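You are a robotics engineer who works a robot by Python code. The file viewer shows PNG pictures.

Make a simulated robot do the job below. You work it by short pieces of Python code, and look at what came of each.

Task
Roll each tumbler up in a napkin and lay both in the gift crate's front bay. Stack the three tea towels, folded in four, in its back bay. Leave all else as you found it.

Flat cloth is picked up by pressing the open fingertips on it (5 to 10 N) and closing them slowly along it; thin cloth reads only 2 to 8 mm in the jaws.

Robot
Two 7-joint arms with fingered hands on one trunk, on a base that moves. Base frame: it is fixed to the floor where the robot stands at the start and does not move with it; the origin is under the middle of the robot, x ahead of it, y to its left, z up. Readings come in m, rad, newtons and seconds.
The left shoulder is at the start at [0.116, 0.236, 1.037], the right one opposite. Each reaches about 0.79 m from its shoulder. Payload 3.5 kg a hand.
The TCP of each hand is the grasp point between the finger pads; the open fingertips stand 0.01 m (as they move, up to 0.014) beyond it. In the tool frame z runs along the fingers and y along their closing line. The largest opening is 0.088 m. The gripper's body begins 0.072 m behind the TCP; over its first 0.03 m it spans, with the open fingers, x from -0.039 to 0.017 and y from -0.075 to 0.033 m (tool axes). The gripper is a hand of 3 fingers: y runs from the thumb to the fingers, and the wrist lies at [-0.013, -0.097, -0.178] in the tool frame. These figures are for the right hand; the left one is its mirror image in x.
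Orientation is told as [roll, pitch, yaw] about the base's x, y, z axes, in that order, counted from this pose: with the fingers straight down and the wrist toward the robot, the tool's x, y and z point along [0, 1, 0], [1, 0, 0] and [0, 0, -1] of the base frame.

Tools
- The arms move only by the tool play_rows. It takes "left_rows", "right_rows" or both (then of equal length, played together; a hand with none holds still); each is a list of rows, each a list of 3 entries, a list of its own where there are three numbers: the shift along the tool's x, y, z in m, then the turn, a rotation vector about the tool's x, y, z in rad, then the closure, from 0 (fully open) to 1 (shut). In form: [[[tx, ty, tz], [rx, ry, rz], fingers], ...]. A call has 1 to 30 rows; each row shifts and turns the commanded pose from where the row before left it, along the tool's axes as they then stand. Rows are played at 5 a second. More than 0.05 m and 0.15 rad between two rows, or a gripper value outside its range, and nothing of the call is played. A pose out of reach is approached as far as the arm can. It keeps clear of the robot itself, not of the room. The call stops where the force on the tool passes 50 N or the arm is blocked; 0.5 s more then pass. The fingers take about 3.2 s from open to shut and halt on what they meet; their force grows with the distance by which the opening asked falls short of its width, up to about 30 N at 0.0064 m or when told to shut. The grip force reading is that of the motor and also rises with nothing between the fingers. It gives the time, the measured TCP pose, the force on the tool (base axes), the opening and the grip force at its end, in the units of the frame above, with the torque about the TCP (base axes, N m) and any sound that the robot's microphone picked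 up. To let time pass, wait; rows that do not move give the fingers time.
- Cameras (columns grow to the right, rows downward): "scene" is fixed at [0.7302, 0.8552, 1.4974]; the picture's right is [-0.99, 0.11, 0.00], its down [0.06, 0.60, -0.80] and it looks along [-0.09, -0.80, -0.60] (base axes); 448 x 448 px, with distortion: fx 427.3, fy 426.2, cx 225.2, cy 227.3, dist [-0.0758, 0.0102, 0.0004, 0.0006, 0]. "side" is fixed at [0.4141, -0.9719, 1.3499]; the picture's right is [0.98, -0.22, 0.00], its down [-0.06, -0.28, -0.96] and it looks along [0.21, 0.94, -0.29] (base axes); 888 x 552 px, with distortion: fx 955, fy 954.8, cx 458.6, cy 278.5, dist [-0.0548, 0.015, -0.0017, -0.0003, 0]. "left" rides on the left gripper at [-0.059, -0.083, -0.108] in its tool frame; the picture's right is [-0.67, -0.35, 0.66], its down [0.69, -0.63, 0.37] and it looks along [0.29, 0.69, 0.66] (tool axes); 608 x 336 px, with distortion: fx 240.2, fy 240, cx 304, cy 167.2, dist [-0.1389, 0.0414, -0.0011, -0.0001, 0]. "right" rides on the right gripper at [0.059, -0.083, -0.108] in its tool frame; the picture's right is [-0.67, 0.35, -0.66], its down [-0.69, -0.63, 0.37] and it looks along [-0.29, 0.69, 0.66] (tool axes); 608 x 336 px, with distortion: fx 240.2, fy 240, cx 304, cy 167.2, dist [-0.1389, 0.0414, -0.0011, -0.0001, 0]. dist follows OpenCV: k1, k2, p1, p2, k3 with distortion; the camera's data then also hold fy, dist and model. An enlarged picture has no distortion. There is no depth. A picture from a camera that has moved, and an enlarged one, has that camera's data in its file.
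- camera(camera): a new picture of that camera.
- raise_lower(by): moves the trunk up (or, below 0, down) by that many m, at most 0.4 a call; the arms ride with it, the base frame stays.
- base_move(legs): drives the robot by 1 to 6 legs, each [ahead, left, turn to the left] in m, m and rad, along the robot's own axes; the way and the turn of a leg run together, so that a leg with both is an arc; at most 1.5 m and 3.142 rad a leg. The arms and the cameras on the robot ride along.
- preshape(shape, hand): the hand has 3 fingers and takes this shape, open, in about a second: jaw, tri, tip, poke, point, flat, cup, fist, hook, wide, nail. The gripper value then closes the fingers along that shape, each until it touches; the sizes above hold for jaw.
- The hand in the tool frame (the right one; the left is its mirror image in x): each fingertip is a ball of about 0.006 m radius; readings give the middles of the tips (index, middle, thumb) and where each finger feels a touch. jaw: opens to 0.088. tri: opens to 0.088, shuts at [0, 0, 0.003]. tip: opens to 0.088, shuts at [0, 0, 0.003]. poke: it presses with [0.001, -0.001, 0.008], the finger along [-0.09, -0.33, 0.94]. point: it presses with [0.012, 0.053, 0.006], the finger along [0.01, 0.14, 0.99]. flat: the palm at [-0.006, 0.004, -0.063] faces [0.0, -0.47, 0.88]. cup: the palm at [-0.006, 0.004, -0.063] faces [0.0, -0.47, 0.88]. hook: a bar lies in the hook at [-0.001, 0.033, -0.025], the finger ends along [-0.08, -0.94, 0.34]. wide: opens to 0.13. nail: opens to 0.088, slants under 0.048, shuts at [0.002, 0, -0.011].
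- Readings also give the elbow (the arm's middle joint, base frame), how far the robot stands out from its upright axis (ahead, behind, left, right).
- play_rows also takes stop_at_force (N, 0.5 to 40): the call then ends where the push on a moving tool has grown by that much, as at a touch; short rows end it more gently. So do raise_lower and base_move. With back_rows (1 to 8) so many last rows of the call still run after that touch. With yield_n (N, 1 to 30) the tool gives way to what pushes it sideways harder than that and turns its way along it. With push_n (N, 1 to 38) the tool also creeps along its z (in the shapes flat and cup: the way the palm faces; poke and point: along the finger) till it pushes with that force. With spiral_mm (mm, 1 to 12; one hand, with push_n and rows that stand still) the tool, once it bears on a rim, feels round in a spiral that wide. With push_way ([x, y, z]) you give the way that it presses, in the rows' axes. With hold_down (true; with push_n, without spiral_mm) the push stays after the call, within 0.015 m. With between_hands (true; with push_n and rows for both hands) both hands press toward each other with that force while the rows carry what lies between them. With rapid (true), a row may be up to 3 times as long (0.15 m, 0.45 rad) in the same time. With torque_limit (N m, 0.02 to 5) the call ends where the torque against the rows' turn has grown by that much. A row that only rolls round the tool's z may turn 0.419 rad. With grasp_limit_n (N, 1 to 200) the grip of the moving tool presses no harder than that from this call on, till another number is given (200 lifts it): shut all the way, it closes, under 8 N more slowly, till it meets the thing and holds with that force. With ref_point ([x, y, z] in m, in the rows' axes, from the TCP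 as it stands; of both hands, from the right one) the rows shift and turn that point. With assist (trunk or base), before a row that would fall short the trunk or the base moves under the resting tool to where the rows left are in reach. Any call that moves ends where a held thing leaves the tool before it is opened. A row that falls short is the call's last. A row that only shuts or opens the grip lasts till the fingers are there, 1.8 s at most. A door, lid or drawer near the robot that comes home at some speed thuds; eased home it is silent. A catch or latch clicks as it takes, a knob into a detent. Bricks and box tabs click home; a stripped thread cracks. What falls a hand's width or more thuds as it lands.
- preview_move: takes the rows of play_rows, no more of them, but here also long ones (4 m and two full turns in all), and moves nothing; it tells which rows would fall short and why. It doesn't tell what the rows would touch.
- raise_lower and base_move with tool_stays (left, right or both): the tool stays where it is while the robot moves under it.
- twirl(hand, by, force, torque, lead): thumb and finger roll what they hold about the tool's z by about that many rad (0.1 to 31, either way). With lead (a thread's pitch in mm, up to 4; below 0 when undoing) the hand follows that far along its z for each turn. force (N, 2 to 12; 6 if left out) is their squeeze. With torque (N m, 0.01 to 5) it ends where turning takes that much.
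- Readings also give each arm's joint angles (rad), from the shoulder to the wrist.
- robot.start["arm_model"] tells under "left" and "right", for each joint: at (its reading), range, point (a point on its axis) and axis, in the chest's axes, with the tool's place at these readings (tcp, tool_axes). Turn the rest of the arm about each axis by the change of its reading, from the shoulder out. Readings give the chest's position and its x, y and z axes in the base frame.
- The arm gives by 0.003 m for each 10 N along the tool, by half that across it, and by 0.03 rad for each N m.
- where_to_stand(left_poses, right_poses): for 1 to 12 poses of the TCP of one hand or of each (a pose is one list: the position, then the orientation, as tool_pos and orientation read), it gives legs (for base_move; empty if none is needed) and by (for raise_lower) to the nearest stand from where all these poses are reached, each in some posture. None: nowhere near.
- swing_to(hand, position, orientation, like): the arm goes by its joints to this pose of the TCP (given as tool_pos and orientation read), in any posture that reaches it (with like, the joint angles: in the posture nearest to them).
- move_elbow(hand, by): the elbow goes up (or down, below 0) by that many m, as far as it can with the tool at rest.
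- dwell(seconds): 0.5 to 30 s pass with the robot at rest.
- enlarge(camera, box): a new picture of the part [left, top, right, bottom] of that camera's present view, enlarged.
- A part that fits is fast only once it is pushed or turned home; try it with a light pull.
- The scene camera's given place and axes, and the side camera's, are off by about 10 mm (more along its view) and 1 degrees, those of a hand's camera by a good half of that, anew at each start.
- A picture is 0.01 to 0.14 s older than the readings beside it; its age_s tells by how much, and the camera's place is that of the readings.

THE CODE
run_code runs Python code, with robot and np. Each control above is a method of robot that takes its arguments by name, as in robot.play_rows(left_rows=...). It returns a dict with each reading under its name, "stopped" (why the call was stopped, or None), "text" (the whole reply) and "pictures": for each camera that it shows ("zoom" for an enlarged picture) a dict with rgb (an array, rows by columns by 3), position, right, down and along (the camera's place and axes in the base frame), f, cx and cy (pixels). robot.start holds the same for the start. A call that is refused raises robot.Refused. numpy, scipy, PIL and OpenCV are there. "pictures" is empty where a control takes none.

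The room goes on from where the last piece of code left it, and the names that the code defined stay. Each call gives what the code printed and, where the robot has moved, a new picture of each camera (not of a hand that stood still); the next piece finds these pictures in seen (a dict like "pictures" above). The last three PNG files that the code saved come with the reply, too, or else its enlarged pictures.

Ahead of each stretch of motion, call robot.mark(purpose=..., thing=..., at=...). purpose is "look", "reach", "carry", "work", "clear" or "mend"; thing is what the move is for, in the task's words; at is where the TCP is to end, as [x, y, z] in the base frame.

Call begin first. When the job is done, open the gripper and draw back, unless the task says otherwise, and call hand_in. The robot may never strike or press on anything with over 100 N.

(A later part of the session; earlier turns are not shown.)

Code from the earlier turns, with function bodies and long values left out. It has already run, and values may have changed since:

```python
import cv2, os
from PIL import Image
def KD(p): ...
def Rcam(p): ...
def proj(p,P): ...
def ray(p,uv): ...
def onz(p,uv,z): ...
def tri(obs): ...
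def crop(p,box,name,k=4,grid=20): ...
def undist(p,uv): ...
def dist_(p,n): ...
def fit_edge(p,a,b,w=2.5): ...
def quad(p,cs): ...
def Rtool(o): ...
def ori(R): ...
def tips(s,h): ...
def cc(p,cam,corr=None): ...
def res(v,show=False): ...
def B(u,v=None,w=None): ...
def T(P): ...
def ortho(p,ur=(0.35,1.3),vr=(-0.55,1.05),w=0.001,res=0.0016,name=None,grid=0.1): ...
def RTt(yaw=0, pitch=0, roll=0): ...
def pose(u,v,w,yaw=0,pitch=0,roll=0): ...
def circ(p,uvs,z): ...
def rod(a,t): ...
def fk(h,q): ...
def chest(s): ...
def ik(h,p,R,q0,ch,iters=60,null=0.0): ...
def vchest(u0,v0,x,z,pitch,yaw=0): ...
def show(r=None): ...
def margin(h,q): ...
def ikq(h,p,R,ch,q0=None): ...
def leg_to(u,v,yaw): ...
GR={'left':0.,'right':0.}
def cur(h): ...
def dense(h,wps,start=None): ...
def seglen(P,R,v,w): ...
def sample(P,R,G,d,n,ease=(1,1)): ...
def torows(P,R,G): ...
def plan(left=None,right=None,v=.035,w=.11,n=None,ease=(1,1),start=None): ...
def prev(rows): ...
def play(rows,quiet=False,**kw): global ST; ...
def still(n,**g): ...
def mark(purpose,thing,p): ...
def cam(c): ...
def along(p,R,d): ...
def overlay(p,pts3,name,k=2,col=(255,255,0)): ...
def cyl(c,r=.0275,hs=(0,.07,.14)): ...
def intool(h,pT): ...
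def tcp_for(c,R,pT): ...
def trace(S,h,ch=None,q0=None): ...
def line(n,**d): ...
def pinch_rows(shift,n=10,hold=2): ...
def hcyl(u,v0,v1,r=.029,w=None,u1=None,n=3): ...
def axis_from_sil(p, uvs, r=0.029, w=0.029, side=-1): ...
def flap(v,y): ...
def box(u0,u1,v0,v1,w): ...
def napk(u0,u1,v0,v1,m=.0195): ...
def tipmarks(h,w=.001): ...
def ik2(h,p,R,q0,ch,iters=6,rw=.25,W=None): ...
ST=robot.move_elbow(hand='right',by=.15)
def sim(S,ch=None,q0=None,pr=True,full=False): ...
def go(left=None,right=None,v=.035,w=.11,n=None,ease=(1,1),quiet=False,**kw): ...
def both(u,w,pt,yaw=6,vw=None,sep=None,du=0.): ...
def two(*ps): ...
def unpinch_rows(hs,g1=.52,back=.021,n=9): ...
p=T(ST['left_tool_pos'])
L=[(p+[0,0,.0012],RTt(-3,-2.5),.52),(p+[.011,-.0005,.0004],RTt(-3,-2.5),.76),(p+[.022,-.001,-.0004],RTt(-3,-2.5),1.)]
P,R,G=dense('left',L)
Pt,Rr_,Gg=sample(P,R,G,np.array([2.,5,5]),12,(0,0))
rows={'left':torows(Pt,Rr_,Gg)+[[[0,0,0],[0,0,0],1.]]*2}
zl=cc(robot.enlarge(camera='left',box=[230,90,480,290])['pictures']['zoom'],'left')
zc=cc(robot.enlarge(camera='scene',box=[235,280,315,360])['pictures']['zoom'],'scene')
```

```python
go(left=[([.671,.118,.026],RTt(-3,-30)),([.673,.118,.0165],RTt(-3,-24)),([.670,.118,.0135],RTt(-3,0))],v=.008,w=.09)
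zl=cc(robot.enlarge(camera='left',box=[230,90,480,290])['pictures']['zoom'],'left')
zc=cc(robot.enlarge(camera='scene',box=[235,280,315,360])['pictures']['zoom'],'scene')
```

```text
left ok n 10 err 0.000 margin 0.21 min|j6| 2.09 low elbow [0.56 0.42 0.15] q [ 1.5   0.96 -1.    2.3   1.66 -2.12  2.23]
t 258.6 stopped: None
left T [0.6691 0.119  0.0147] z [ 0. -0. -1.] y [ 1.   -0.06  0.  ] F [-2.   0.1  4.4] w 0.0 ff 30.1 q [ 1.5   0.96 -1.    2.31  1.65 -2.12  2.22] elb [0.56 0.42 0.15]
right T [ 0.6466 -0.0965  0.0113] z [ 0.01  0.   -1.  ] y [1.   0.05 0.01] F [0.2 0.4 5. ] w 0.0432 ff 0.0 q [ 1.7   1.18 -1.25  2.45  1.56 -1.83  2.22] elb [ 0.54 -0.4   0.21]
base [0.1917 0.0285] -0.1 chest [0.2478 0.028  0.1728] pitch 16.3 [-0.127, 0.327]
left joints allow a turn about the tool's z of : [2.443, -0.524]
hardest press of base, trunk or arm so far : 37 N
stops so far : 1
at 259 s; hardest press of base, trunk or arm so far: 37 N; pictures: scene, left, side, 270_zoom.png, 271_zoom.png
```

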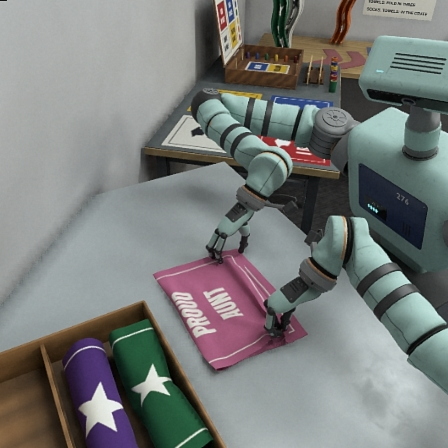

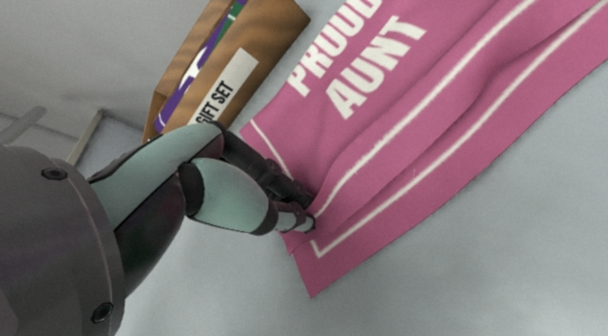

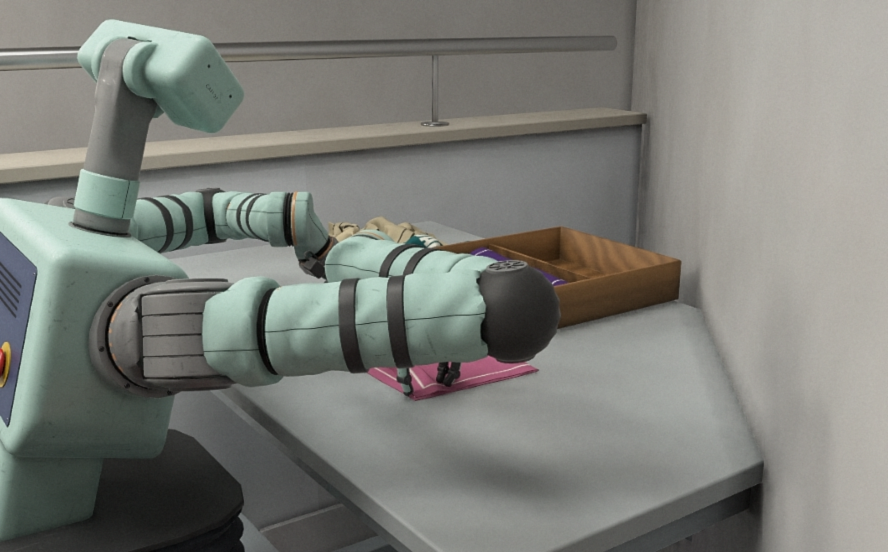

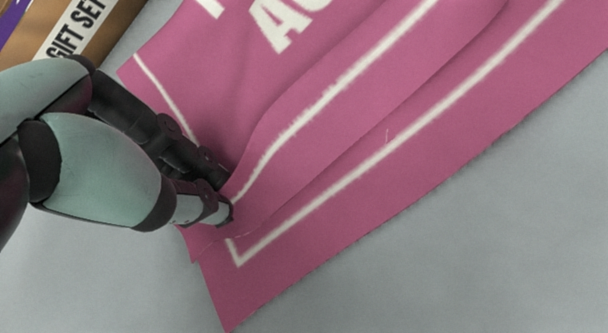

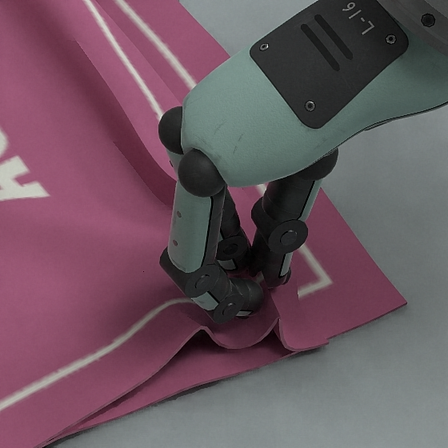

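```python
rows=unpinch_rows(['left'],g1=.62,back=.018,n=9)
rows['left'][0][1]=[-.025,0,0];rows['left'][0][0]=[0,0,.001]
play(rows,push_n=4.5)
zl=cc(robot.enlarge(camera='left',box=[230,90,480,290])['pictures']['zoom'],'left')
zc=cc(robot.enlarge(camera='scene',box=[150,220,340,390])['pictures']['zoom'],'scene')
```

```text
t 261.0 stopped: None
left T [0.6515 0.1195 0.0123] z [ 0.02 -0.   -1.  ] y [ 1.   -0.05  0.02] F [ 2.  -1.   4.4] w 0.0333 ff 0.2 q [ 1.52  0.97 -1.03  2.38  1.66 -2.15  2.33] elb [0.56 0.42 0.15]
right T [ 0.6465 -0.0966  0.0114] z [ 0.01  0.   -1.  ] y [1.   0.05 0.01] F [0.9 0.5 4.4] w 0.0429 ff 0.1 q [ 1.7   1.18 -1.25  2.45  1.56 -1.83  2.22] elb [ 0.54 -0.4   0.21]
base [0.1917 0.0285] -0.1 chest [0.2479 0.0279 0.1729] pitch 16.3 [-0.127, 0.327]
left joints allow a turn about the tool's z of : [2.618, -0.524]
hardest press of base, trunk or arm so far : 37 N
stops so far : 1
at 261 s; hardest press of base, trunk or arm so far: 37 N; pictures: scene, left, side, 274_zoom.png, 275_zoom.png
```

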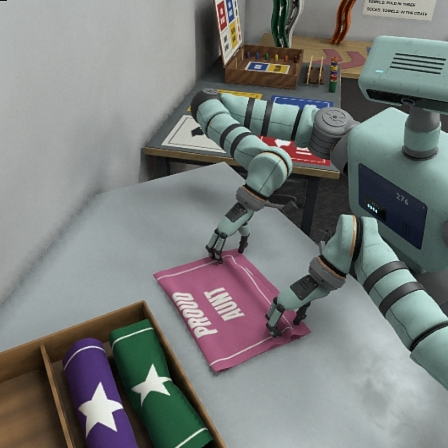

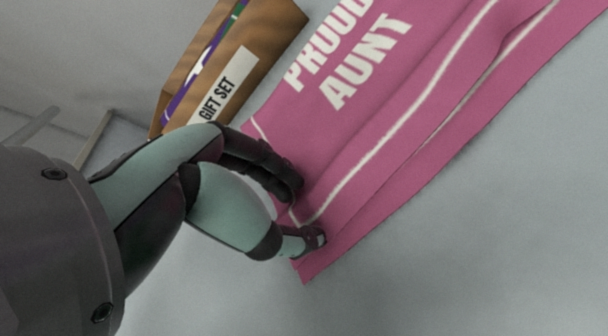

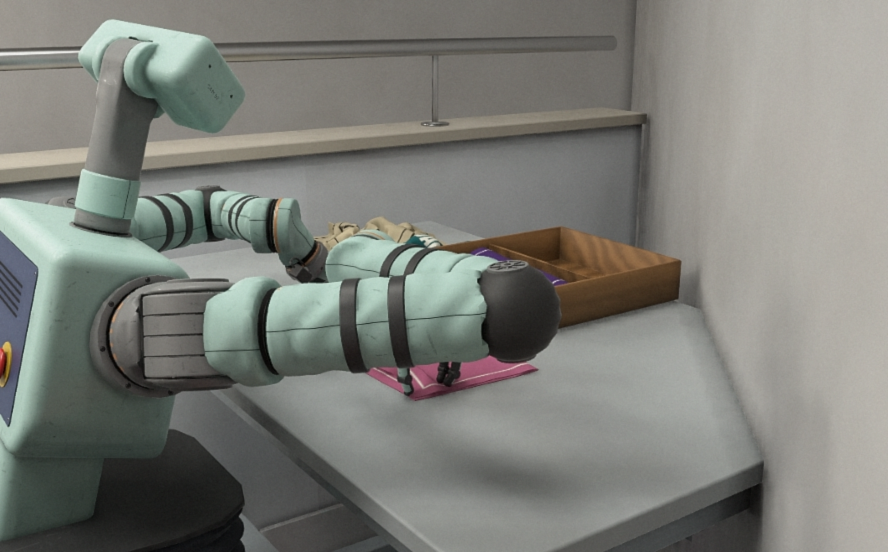

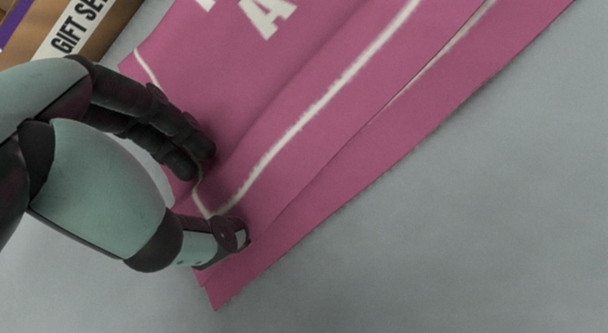

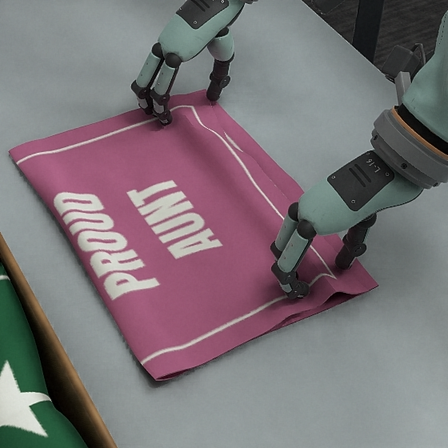

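```python
VM=.011
L=[([.655,.12,.05],RTt(-8,0),.58),([.73,.08,.07],RTt(-55,0),.52),([.772,VM+.003,.04],RTt(-88,0),.48),([.772,VM,.03],RTt(-90,0),.48)]
Rr=[([.648,-.096,.05],RTt(8,0),.52),([.652,-.06,.07],RTt(55,0),.5),([.652,VM-.003,.04],RTt(88,0),.48),([.652,VM,.03],RTt(90,0),.48)]
rows,S=plan(left=L,right=Rr,v=.03,w=.12);q1=sim(S);prev(rows)
for yaw,u0,v0 in[(-45,.19,.08),(-55,.19,.1),(-65,.19,.14),(-55,.205,.1)]:
    ch=vchest(u0,v0,.058,1.04,16.4,yaw);print(yaw,u0,v0)
    for p,pt in[((1.128,.05,.19),15),((1.128,.22,.02),10),((1.128,.22,.02),3)]:
        q,e,P=ikq('left',p,RTt(0,pt),ch);print('   ',p,pt,q.round(2),round(e,4),T(P[1]).round(3),T(P[3]).round(2))
print(robot.where_to_stand(left_poses=[pose(1.128,.05,.19,0,15),pose(1.128,.22,.02,0,10)])['text'])
print(robot.where_to_stand(left_poses=[pose(1.128,.05,.19,0,25),pose(1.128,.22,.02,0,20)])['text'])
```

```text
left BAD n 16 err 0.000 margin 0.13 min|j6| 1.79 low elbow [0.6  0.29 0.09] q [ 1.46  0.45 -0.56  1.31  2.01 -1.86 -0.02]
right ok n 16 err 0.000 margin 0.07 min|j6| 1.34 low elbow [ 0.57 -0.35  0.14] q [ 1.51  0.9  -0.92  1.94  2.09 -1.4   0.14]
preview: every row is in reach
left fingertips at the last pose, as now bent (base frame): [[0.712, 0.286, 0.894], [0.724, 0.292, 0.894], [0.699, 0.33, 0.895]]
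right fingertips at the last pose, as now bent (base frame): [[0.582, 0.286, 0.893], [0.595, 0.292, 0.893], [0.608, 0.237, 0.894]]
-45 0.19 0.08
    (1.128, 0.05, 0.19) 15 [ 1.63  1.17 -0.38  0.59  0.93 -1.45  0.81] 0.0 [0.438 0.162 0.176] [0.74 0.15 0.22]
    (1.128, 0.22, 0.02) 10 [ 0.85  1.34  0.01  0.77  1.17 -1.18  0.59] 0.0 [0.435 0.171 0.164] [0.72 0.27 0.13]
    (1.128, 0.22, 0.02) 3 [ 1.15  1.3  -0.08  0.45  1.15 -1.26  0.42] 0.0 [0.437 0.167 0.168] [0.73 0.23 0.16]
-55 0.19 0.1
    (1.128, 0.05, 0.19) 15 [ 1.37  1.46 -0.36  0.77  1.14 -1.49  0.91] 0.0 [0.449 0.14  0.172] [0.75 0.17 0.21]
    (1.128, 0.22, 0.02) 10 [ 0.33  1.46  0.35  0.83  1.29 -1.14  0.63] 0.0 [0.443 0.156 0.162] [0.72 0.28 0.14]
    (1.128, 0.22, 0.02) 3 [ 0.66  1.46  0.22  0.58  1.3  -1.29  0.48] 0.0 [0.446 0.15  0.163] [0.73 0.24 0.15]
-65 0.19 0.14
    (1.128, 0.05, 0.19) 15 [-0.68  2.18  0.56  0.59  2.06 -1.03  0.85] 0.0 [0.44  0.166 0.17 ] [0.72 0.16 0.29]
    (1.128, 0.22, 0.02) 10 [ 0.01  1.36  0.84  0.87  1.17 -1.24  0.62] 0.0 [0.446 0.157 0.162] [0.72 0.28 0.12]
    (1.128, 0.22, 0.02) 3 [ 0.2   1.47  0.68  0.62  1.28 -1.31  0.51] 0.0 [0.448 0.153 0.162] [0.74 0.24 0.14]
-55 0.205 0.1
    (1.128, 0.05, 0.19) 15 [ 1.27  1.53 -0.37  0.91  1.23 -1.53  1.02] 0.0 [0.464 0.141 0.17 ] [0.76 0.19 0.21]
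    (1.128, 0.22, 0.02) 10 [ 0.18  1.44  0.47  0.97  1.29 -1.18  0.72] 0.0 [0.456 0.158 0.162] [0.72 0.3  0.13]
    (1.128, 0.22, 0.02) 3 [ 0.43  1.47  0.34  0.77  1.36 -1.32  0.61] 0.0 [0.459 0.154 0.162] [0.74 0.27 0.14]
legs: None
by: None
legs: [[0.0, 0.225, 0.0], [0.0, 0.0, -1.571]]
by: 0.0
at 261 s; hardest press of base, trunk or arm so far: 37 N; pictures: scene, side
```

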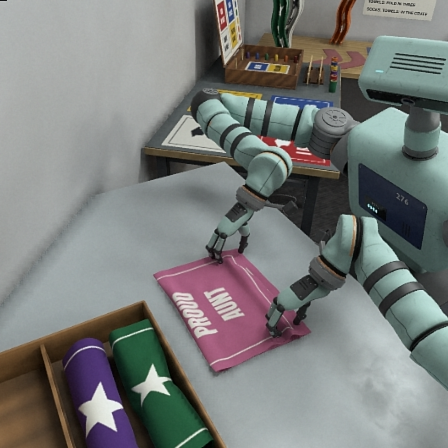

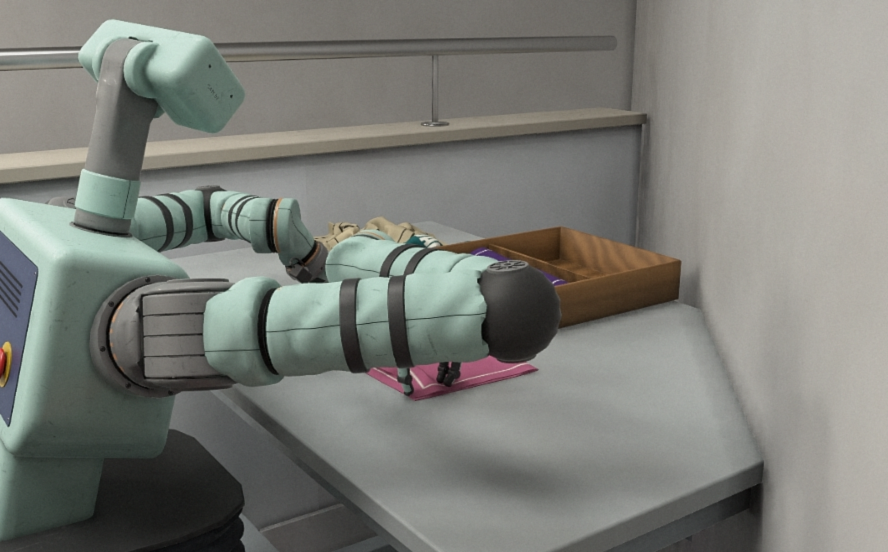

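```python
mark('reach','pink tea towel centre line',[.772,VM,.012])
go(left=[([.653,.12,.04],RTt(-5,0),.6),([.675,.115,.065],RTt(-22,0),.56)],right=[([.647,-.096,.04],RTt(5,0),.52),([.648,-.09,.065],RTt(22,0),.52)],v=.025,quiet=True)
ST=robot.move_elbow(hand='left',by=.09);show()
sc=cam('scene');zc=cc(robot.enlarge(camera='scene',box=[140,220,330,390])['pictures']['zoom'],'scene')
ortho(zc,ur=(.57,.86),vr=(-.17,.19),w=.003,res=.0004,grid=.02,name='a.png');
```

```text
t 263.6 stopped: None
left T [0.6753 0.1147 0.0634] z [ 0. -0. -1.] y [ 0.93 -0.38  0.  ] F [-2.2 -0.6  2. ] w 0.038 ff 0.0 q [ 1.8   1.17 -1.19  2.27  1.65 -1.55  1.66] elb [0.54 0.45 0.24]
right T [ 0.6488 -0.0901  0.0635] z [-0.01 -0.   -1.  ] y [ 0.93  0.37 -0.01] F [0.9 0.4 0.7] w 0.0426 ff 0.1 q [ 1.69  1.28 -1.06  2.38  1.71 -1.6   1.66] elb [ 0.51 -0.42  0.23]
base [0.1917 0.0285] -0.1 chest [0.2483 0.028  0.1728] pitch 16.4 [-0.127, 0.327]
hardest press of base, trunk or arm so far : 37 N
stops so far : 1
at 264 s; hardest press of base, trunk or arm so far: 37 N; pictures: scene, right, left, side, a.png
```

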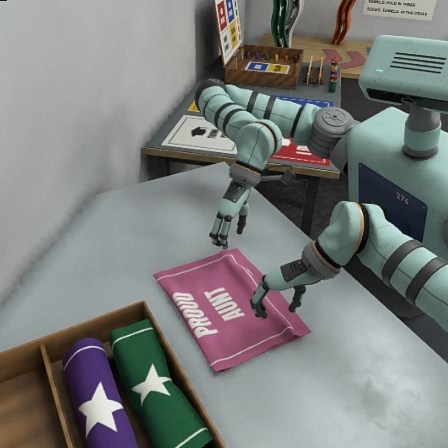

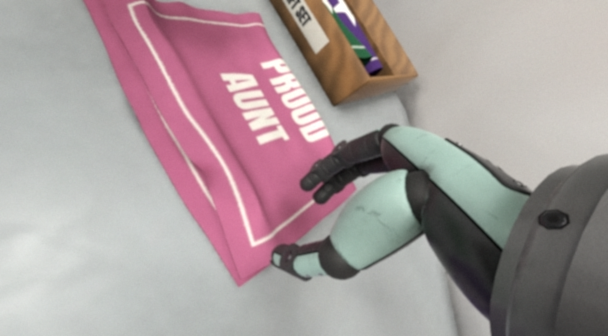

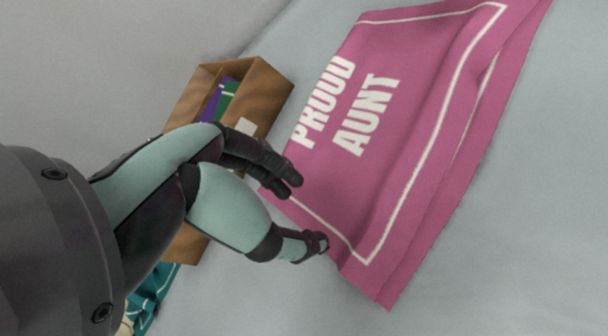

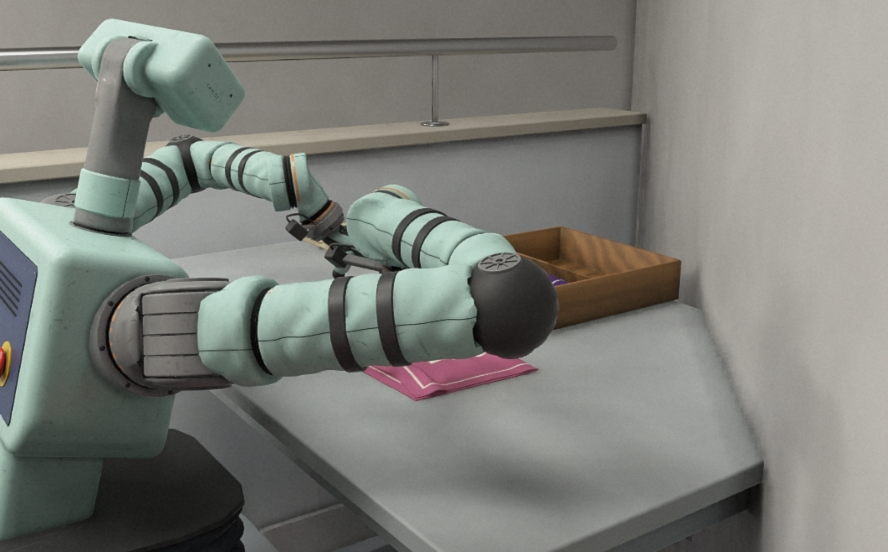

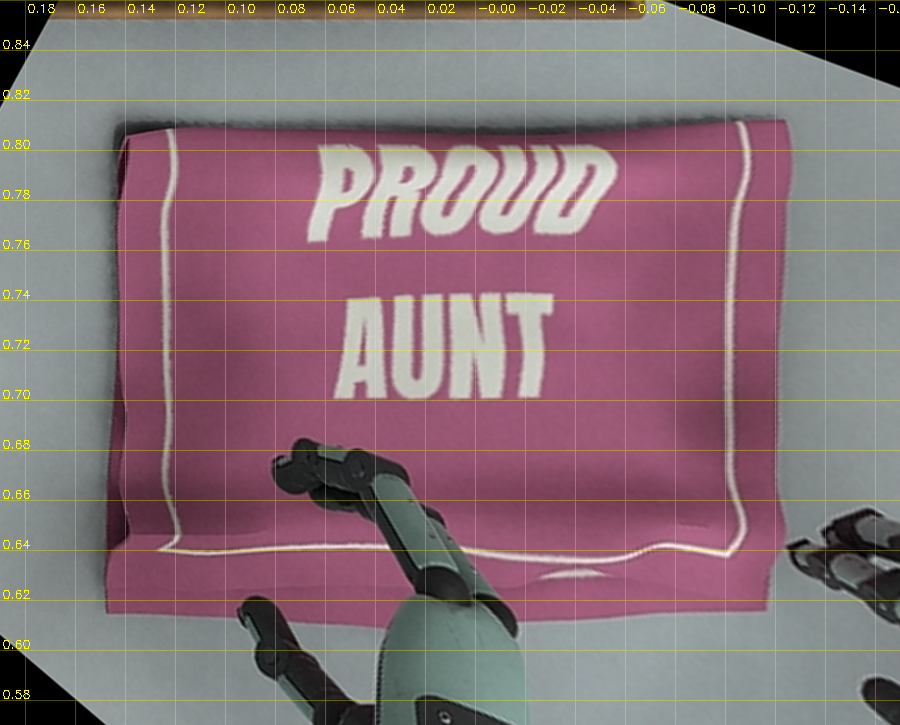

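```python
RcL=RTt(-90,1);RcR=RTt(90,.5)
cL_=np.array([.772,.0105,.0128]);cR2=np.array([.655,.013,.0128])
L=[([.74,.07,.065],RTt(-62,0),.52),(cL_+[0,.002,.028],RTt(-88,1),.48),(cL_,RcL,.48)]
Rr=[([.652,-.045,.065],RTt(62,0),.5),(cR2+[0,-.002,.028],RTt(88,.5),.48),(cR2,RcR,.48)]
rows,S=plan(left=L,right=Rr,v=.025,w=.12);sim(S);prev(rows)
if sim.ok:
    play(rows,quiet=True)
    play(still(6,left=.48,right=.48),push_n=9.5)
    for h in GR: print(h,T(tips(ST,h)))
    mark('work','fold the pink tea towel again',cL_)
    play(still(7,left=.75,right=.75),push_n=9.5)
    zc=cc(robot.enlarge(camera='scene',box=[150,220,330,380])['pictures']['zoom'],'scene')
```

```text
left ok n 13 err 0.000 margin 0.24 min|j6| 1.30 low elbow [0.6  0.33 0.14] q [ 1.61  0.65 -0.98  1.33  2.18 -1.44 -0.22]
right ok n 13 err 0.000 margin 0.13 min|j6| 1.34 low elbow [ 0.57 -0.35  0.13] q [ 1.47  0.88 -0.93  1.93  2.04 -1.37  0.11]
preview: every row is in reach
left fingertips at the last pose, as now bent (base frame): [[0.712, 0.284, 0.878], [0.725, 0.289, 0.878], [0.697, 0.333, 0.877]]
right fingertips at the last pose, as now bent (base frame): [[0.583, 0.289, 0.879], [0.596, 0.294, 0.879], [0.609, 0.24, 0.879]]
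t 268.2 stopped: None
left T [0.771  0.01   0.0113] z [-0.   -0.01 -1.  ] y [-0.   -1.    0.01] F [-0.9  0.3 10. ] w 0.0452 ff 0.0 q [ 1.6   0.64 -0.97  1.33  2.15 -1.44 -0.2 ] elb [0.6  0.33 0.14]
right T [0.6536 0.0135 0.0112] z [ 0.    0.01 -1.  ] y [-0.  1.  0.] F [-0.  -0.9  9.4] w 0.0455 ff 0.1 q [ 1.47  0.88 -0.94  1.95  2.02 -1.36  0.13] elb [ 0.57 -0.35  0.13]
base [0.1917 0.0285] -0.1 chest [0.2473 0.0277 0.1728] pitch 16.3 [-0.127, 0.327]
left_mean force : [-0.98, 0.2, 8.29]
right_mean force : [0.09, -0.92, 6.98]
left joints allow a turn about the tool's z of : [0.873, -1.222]
right joints allow a turn about the tool's z of : [2.793, -1.222]
hardest press of base, trunk or arm so far : 37 N
stops so far : 1
left [[ 0.7658 -0.0172  0.009 ]
 [ 0.7801 -0.018   0.0081]
 [ 0.7706  0.0386  0.0099]]
right [[ 0.6487  0.0412  0.0084]
 [ 0.6624  0.0413  0.0081]
 [ 0.6542 -0.0155  0.0078]]
t 273.5 stopped: None
left T [0.7703 0.0097 0.0094] z [-0.   -0.02 -1.  ] y [ 0.   -1.    0.02] F [-0.9 -0.4 11.1] w 0.0145 ff 1.6 q [ 1.59  0.64 -0.96  1.34  2.15 -1.44 -0.21] elb [0.6  0.33 0.14]
right T [0.6537 0.013  0.0098] z [ 0.    0.01 -1.  ] y [-0.    1.    0.01] F [-0.5  1.   4.4] w 0.0229 ff 13.6 q [ 1.46  0.88 -0.94  1.95  2.02 -1.36  0.12] elb [ 0.57 -0.35  0.13]
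base [0.1917 0.0285] -0.1 chest [0.2472 0.0277 0.1728] pitch 16.3 [-0.127, 0.327]
left_mean force : [-1.43, -1.47, 9.03]
right_mean force : [0.35, -0.02, 8.98]
left joints allow a turn about the tool's z of : [0.873, -1.222]
right joints allow a turn about the tool's z of : [2.793, -1.222]
hardest press of base, trunk or arm so far : 37 N
stops so far : 1
at 274 s; hardest press of base, trunk or arm so far: 37 N; pictures: scene, right, left, side, 290_zoom.png
```

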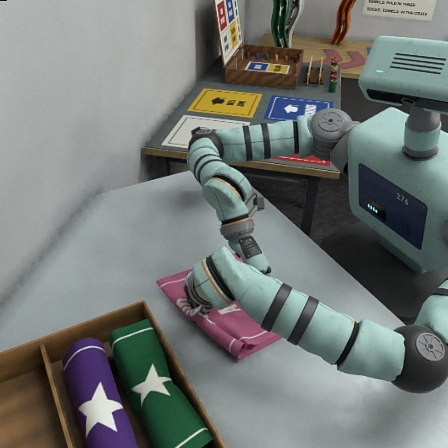

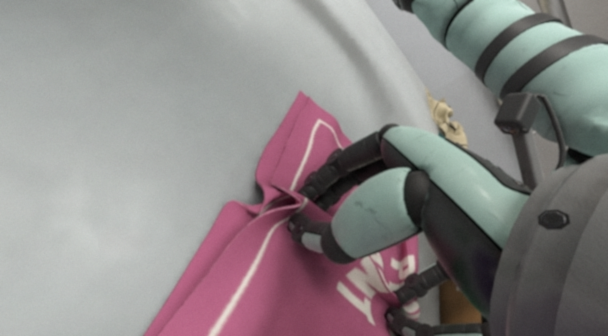

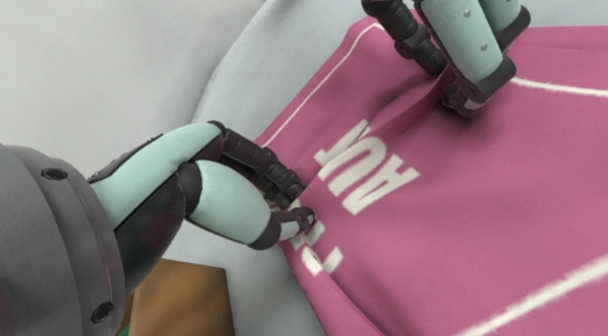

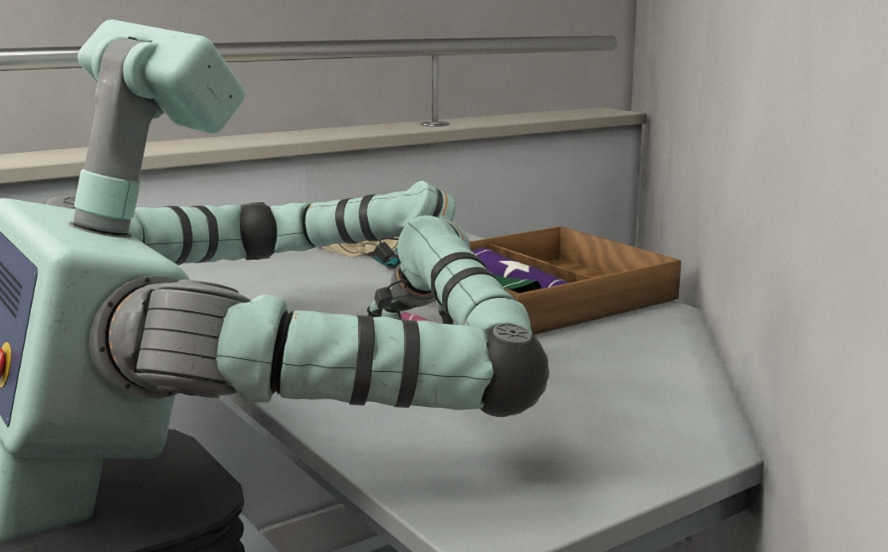

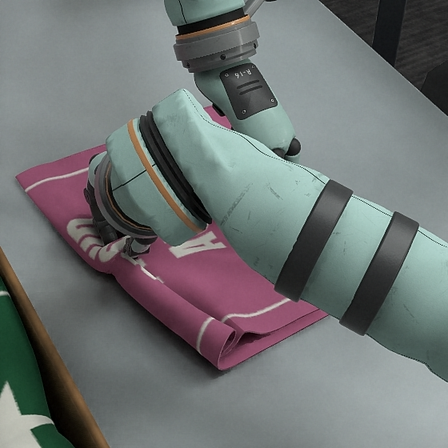

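```python
for h in GR: print(h,ST[h+'_fingertips'],T(tips(ST,h)))
zc=cc(robot.enlarge(camera='scene',box=[180,280,290,380])['pictures']['zoom'],'scene')
zl=cc(robot.enlarge(camera='left',box=[230,100,520,336])['pictures']['zoom'],'left')
ortho(cam('scene'),ur=(.57,.86),vr=(-.17,.19),w=.003,res=.0004,grid=.02,name='a.png')
Image.fromarray(zl['rgb']).save('b.png');Image.fromarray(cv2.resize(zc['rgb'],None,fx=2,fy=2,interpolation=cv2.INTER_CUBIC)).save('c.png')
```

```text
left [[-0.0046, 0.0078, 0.0018], [0.0099, 0.0095, 0.0018], [-0.0001, -0.0078, -0.0001]] [[0.7657 0.0019 0.0078]
 [0.7802 0.0002 0.0078]
 [0.7702 0.0175 0.0094]]
right [[0.0049, 0.0124, 0.0019], [-0.0089, 0.0145, 0.0029], [0.0017, -0.0112, -0.0007]] [[0.6488 0.0254 0.008 ]
 [0.6626 0.0275 0.0071]
 [0.652  0.0018 0.0104]]
at 274 s; hardest press of base, trunk or arm so far: 37 N; pictures: a.png, b.png, c.png
```

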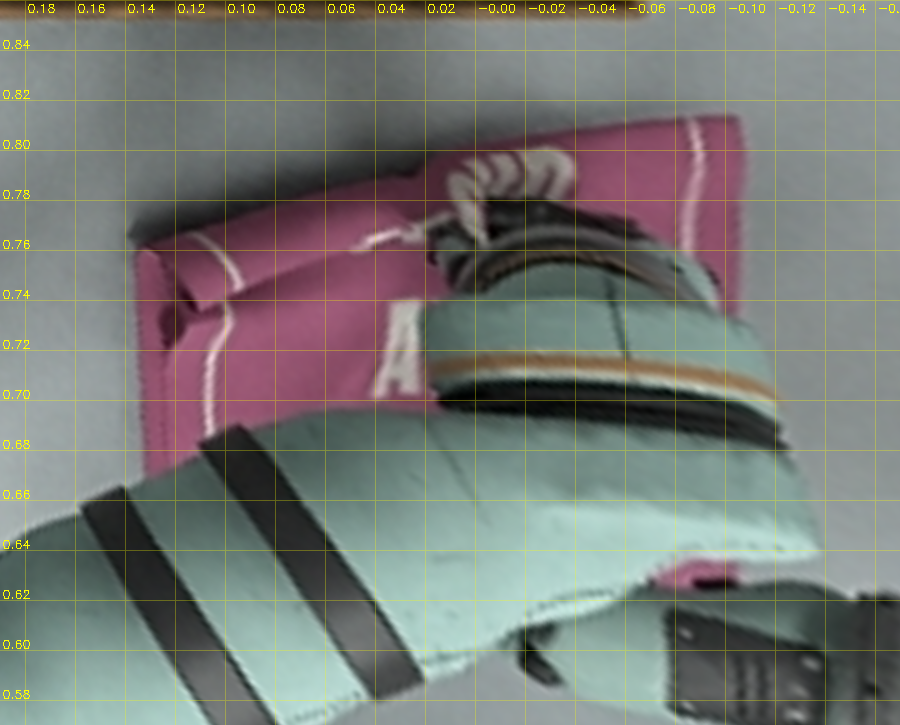

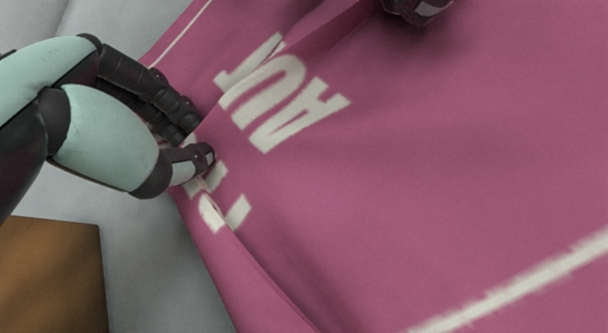

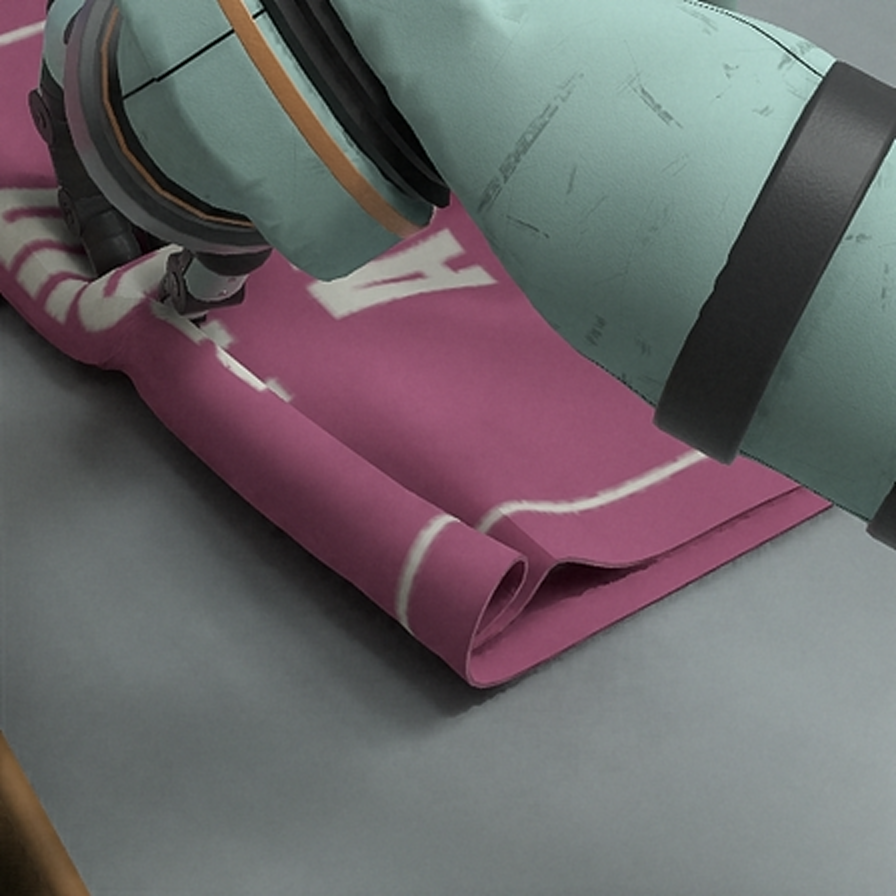

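```python
play(pinch_rows({'left':0.,'right':0.},n=4),push_n=9.5)
for h in GR: print(h,ST[h+'_fingertips'])
if not ST['stopped']:
    pL=T(ST['left_tool_pos']);pR=T(ST['right_tool_pos'])
    go(left=[(pL+[0,0,.05],RcL)],right=[(pR+[0,0,.05],RcR)],v=.012)
    zc=cc(robot.enlarge(camera='scene',box=[150,220,330,380])['pictures']['zoom'],'scene')
```

```text
t 275.8 stopped: None
left T [0.7708 0.0102 0.0099] z [-0.   -0.02 -1.  ] y [ 0.   -1.    0.02] F [-2.4  1.  11. ] w 0.0061 ff 29.7 q [ 1.59  0.64 -0.96  1.33  2.15 -1.44 -0.21] elb [0.6  0.33 0.14]
right T [0.6537 0.0133 0.0106] z [ 0.    0.01 -1.  ] y [-0.    1.    0.01] F [ 1.7  0.  11.1] w 0.007 ff 29.7 q [ 1.46  0.88 -0.93  1.95  2.02 -1.35  0.12] elb [ 0.57 -0.35  0.13]
base [0.1917 0.0285] -0.1 chest [0.2471 0.028  0.1729] pitch 16.3 [-0.127, 0.327]
left_mean force : [-1.8, -0.26, 10.04]
right_mean force : [0.69, -0.39, 10.16]
left joints allow a turn about the tool's z of : [0.873, -1.222]
right joints allow a turn about the tool's z of : [2.793, -1.222]
hardest press of base, trunk or arm so far : 37 N
stops so far : 1
left [[-0.0046, 0.0078, 0.0018], [0.0078, 0.0062, 0.0024], [-0.0006, -0.0039, 0.0006]]
right [[0.005, 0.0082, 0.0026], [-0.0081, 0.0078, 0.0024], [0.0018, -0.0056, 0.0004]]
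left ok n 6 err 0.000 margin 0.61 min|j6| 1.45 low elbow [0.6  0.33 0.14] q [ 1.68  0.66 -0.95  1.31  2.25 -1.52 -0.16]
right ok n 6 err 0.000 margin 0.58 min|j6| 1.36 low elbow [ 0.57 -0.35  0.13] q [ 1.57  0.91 -0.91  1.91  2.16 -1.42  0.15]
t 277.6 stopped: None
left T [0.7716 0.0099 0.0561] z [-0.   -0.02 -1.  ] y [-0.   -1.    0.02] F [-3.1  0.7 -1.2] w 0.0055 ff 29.8 q [ 1.68  0.65 -0.95  1.32  2.23 -1.52 -0.15] elb [0.6  0.33 0.17]
right T [0.6541 0.0136 0.0566] z [ 0.    0.01 -1.  ] y [-0.    1.    0.01] F [ 0.2 -0.6  0.4] w 0.0026 ff 29.8 q [ 1.57  0.91 -0.91  1.94  2.14 -1.41  0.17] elb [ 0.57 -0.35  0.16]
base [0.1917 0.0285] -0.1 chest [0.2495 0.0278 0.1726] pitch 16.5 [-0.127, 0.327]
left joints allow a turn about the tool's z of : [0.873, -1.222]
right joints allow a turn about the tool's z of : [2.793, -1.047]
hardest press of base, trunk or arm so far : 37 N
stops so far : 1
at 278 s; hardest press of base, trunk or arm so far: 37 N; pictures: scene, right, left, side, 297_zoom.png
```

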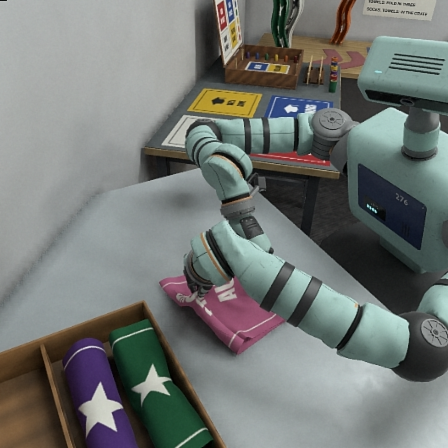

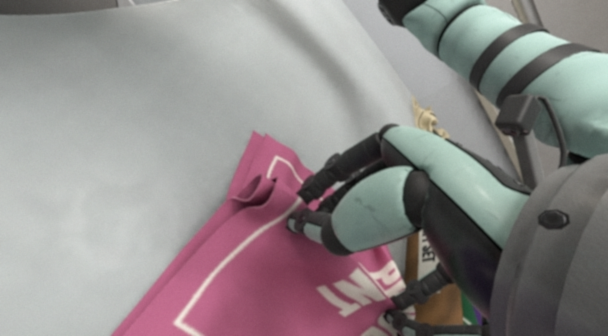

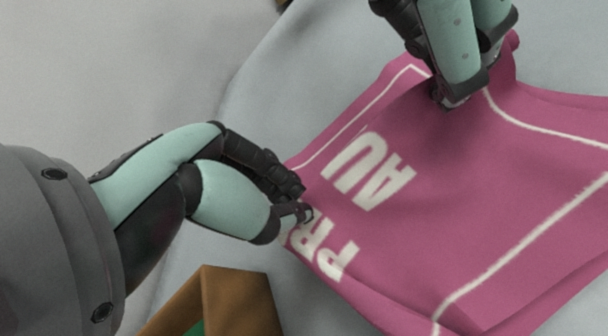

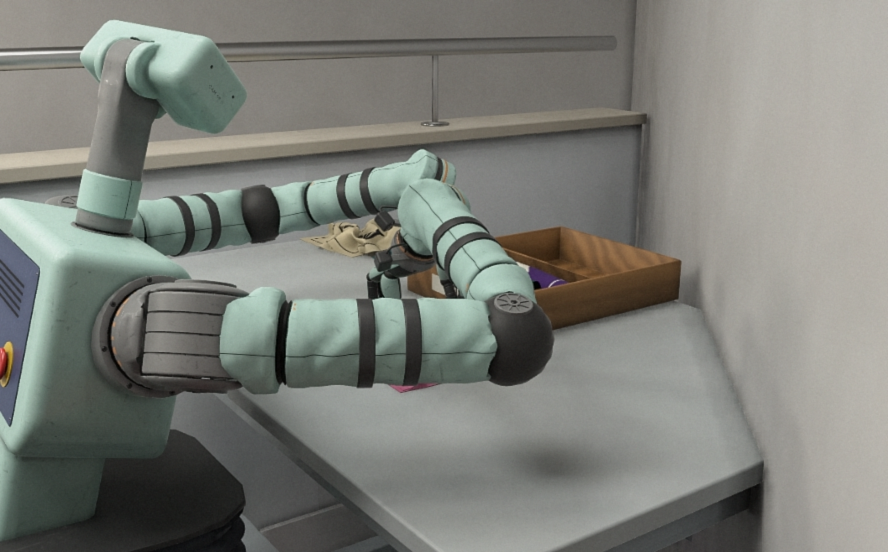

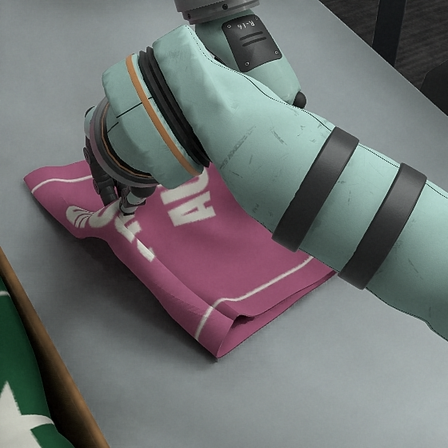

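```python
zr=cc(robot.enlarge(camera='right',box=[170,110,370,290])['pictures']['zoom'],'right')
zl=cc(robot.enlarge(camera='left',box=[380,0,608,170])['pictures']['zoom'],'left')
```

```text
at 282 s; hardest press of base, trunk or arm so far: 37 N; pictures: 299_zoom.png, 300_zoom.png
```

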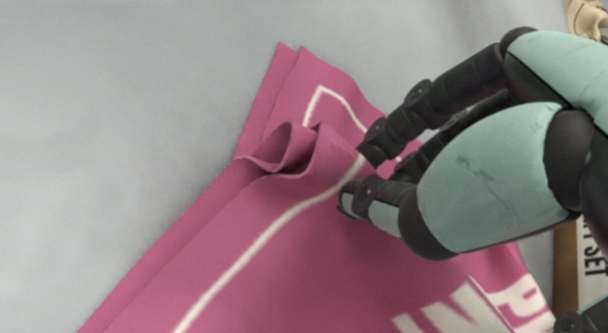

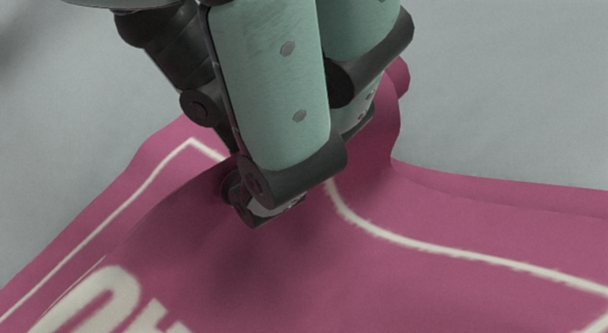

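```python
go(left=[([.7725,.0105,.15],RcL)],right=[([.653,.013,.15],RcR)],v=.016)
zc=cc(robot.enlarge(camera='scene',box=[140,200,330,380])['pictures']['zoom'],'scene')
zd=cc(robot.enlarge(camera='side',box=[340,260,540,400])['pictures']['zoom'],'side')
```

```text
left ok n 8 err 0.000 margin 0.44 min|j6| 1.52 low elbow [0.6  0.33 0.17] q [ 1.87  0.67 -0.93  1.2   2.42 -1.68 -0.07]
right ok n 8 err 0.000 margin 0.47 min|j6| 1.42 low elbow [ 0.58 -0.35  0.16] q [ 1.78  0.94 -0.88  1.82  2.39 -1.55  0.23]
t 287.2 stopped: None
left T [0.7715 0.0099 0.1499] z [ 0.01 -0.01 -1.  ] y [-0.   -1.    0.01] F [-0.8 -0.3  1. ] w 0.0023 ff 30.5 q [ 1.87  0.66 -0.92  1.21  2.4  -1.68 -0.06] elb [0.6  0.31 0.22]
right T [0.6533 0.013  0.1497] z [-0.  0. -1.] y [0. 1. 0.] F [ 0.1 -0.5 -0.3] w 0.0023 ff 29.9 q [ 1.79  0.93 -0.88  1.83  2.38 -1.54  0.24] elb [ 0.58 -0.34  0.22]
base [0.1917 0.0285] -0.1 chest [0.2492 0.0275 0.1726] pitch 16.4 [-0.127, 0.327]
left joints allow a turn about the tool's z of : [0.698, -1.222]
right joints allow a turn about the tool's z of : [2.618, -0.698]
hardest press of base, trunk or arm so far : 37 N
stops so far : 1
at 287 s; hardest press of base, trunk or arm so far: 37 N; pictures: scene, right, left, side, 302_zoom.png, 303_zoom.png
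```

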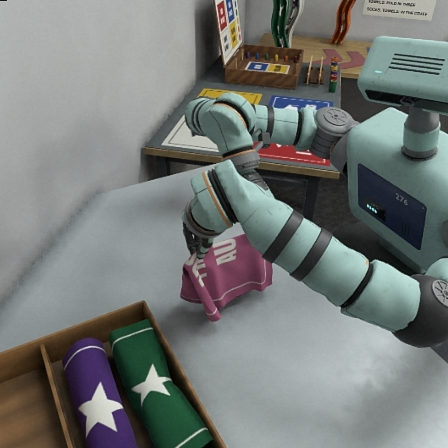

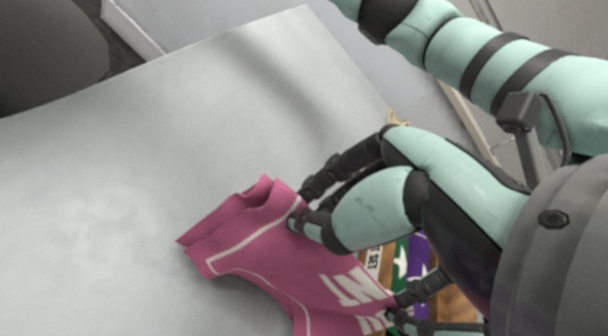

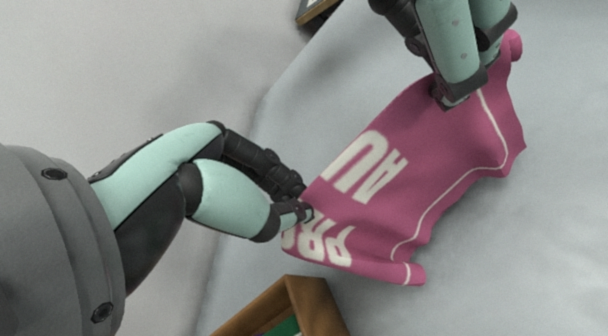

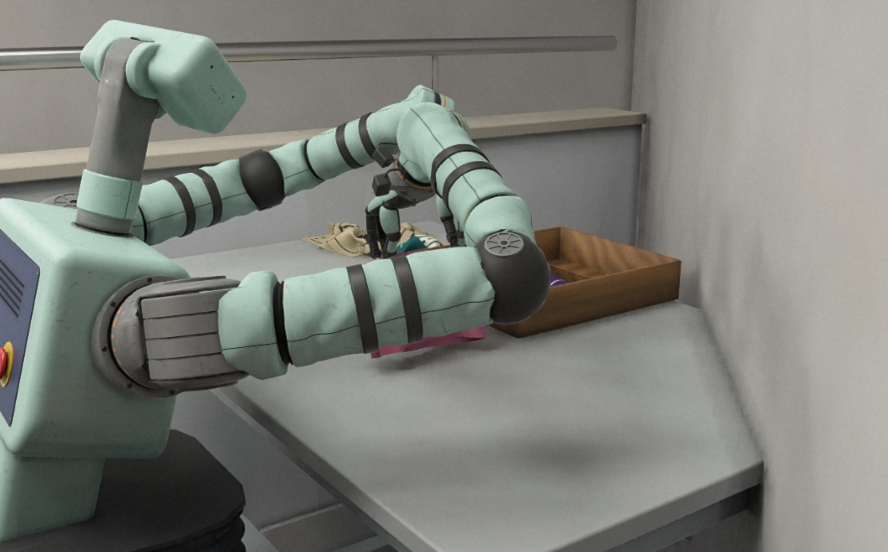

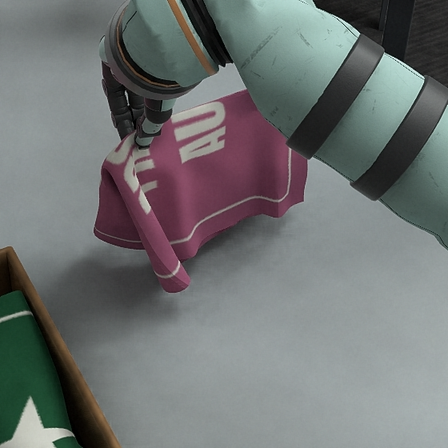

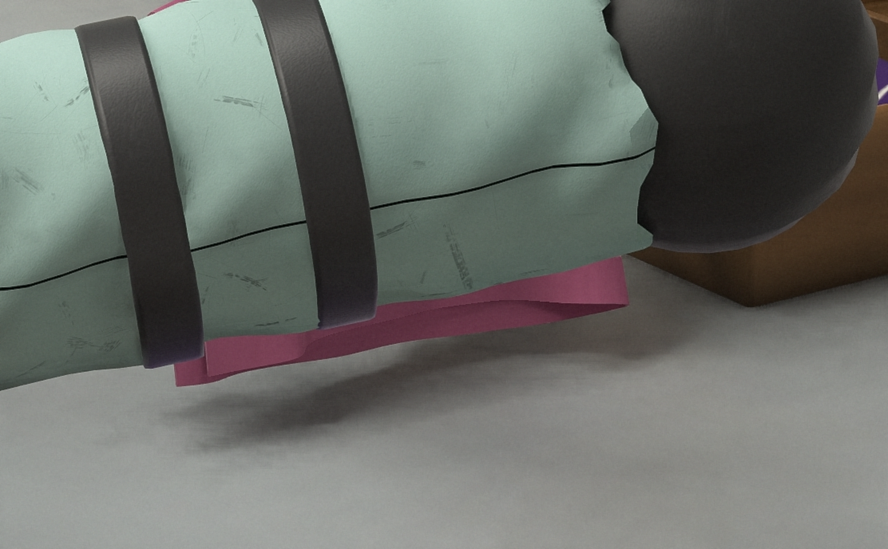

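```python
def cl(v,w,lean,uL=.7735,uR=.652): return ([uL,v-.001,w],RTt(-90,-lean)),([uR,v+.001,w],RTt(90,lean))
L,Rr=two(cl(.05,.142,0),cl(.045,.118,3),cl(.02,.092,8),cl(-.025,.05,18),cl(-.062,.02,28))
rows,S=plan(left=L,right=Rr,v=.013,w=.08);sim(S);prev(rows)
```

```text
left ok n 18 err 0.000 margin 0.42 min|j6| 1.69 low elbow [0.59 0.15 0.2 ] q [ 1.98  0.15 -1.21  0.67  2.24 -1.85 -0.05]
right BAD n 18 err 0.000 margin 0.47 min|j6| 1.14 low elbow [ 0.47 -0.44  0.06] q [ 0.92  1.06 -0.49  1.99  2.33 -1.14 -0.49]
preview: every row is in reach
left fingertips at the last pose, as now bent (base frame): [[0.734, 0.234, 0.882], [0.745, 0.241, 0.884], [0.735, 0.244, 0.889]]
right fingertips at the last pose, as now bent (base frame): [[0.616, 0.205, 0.889], [0.634, 0.206, 0.888], [0.625, 0.192, 0.884]]
at 291 s; hardest press of base, trunk or arm so far: 37 N; pictures: scene, side
```

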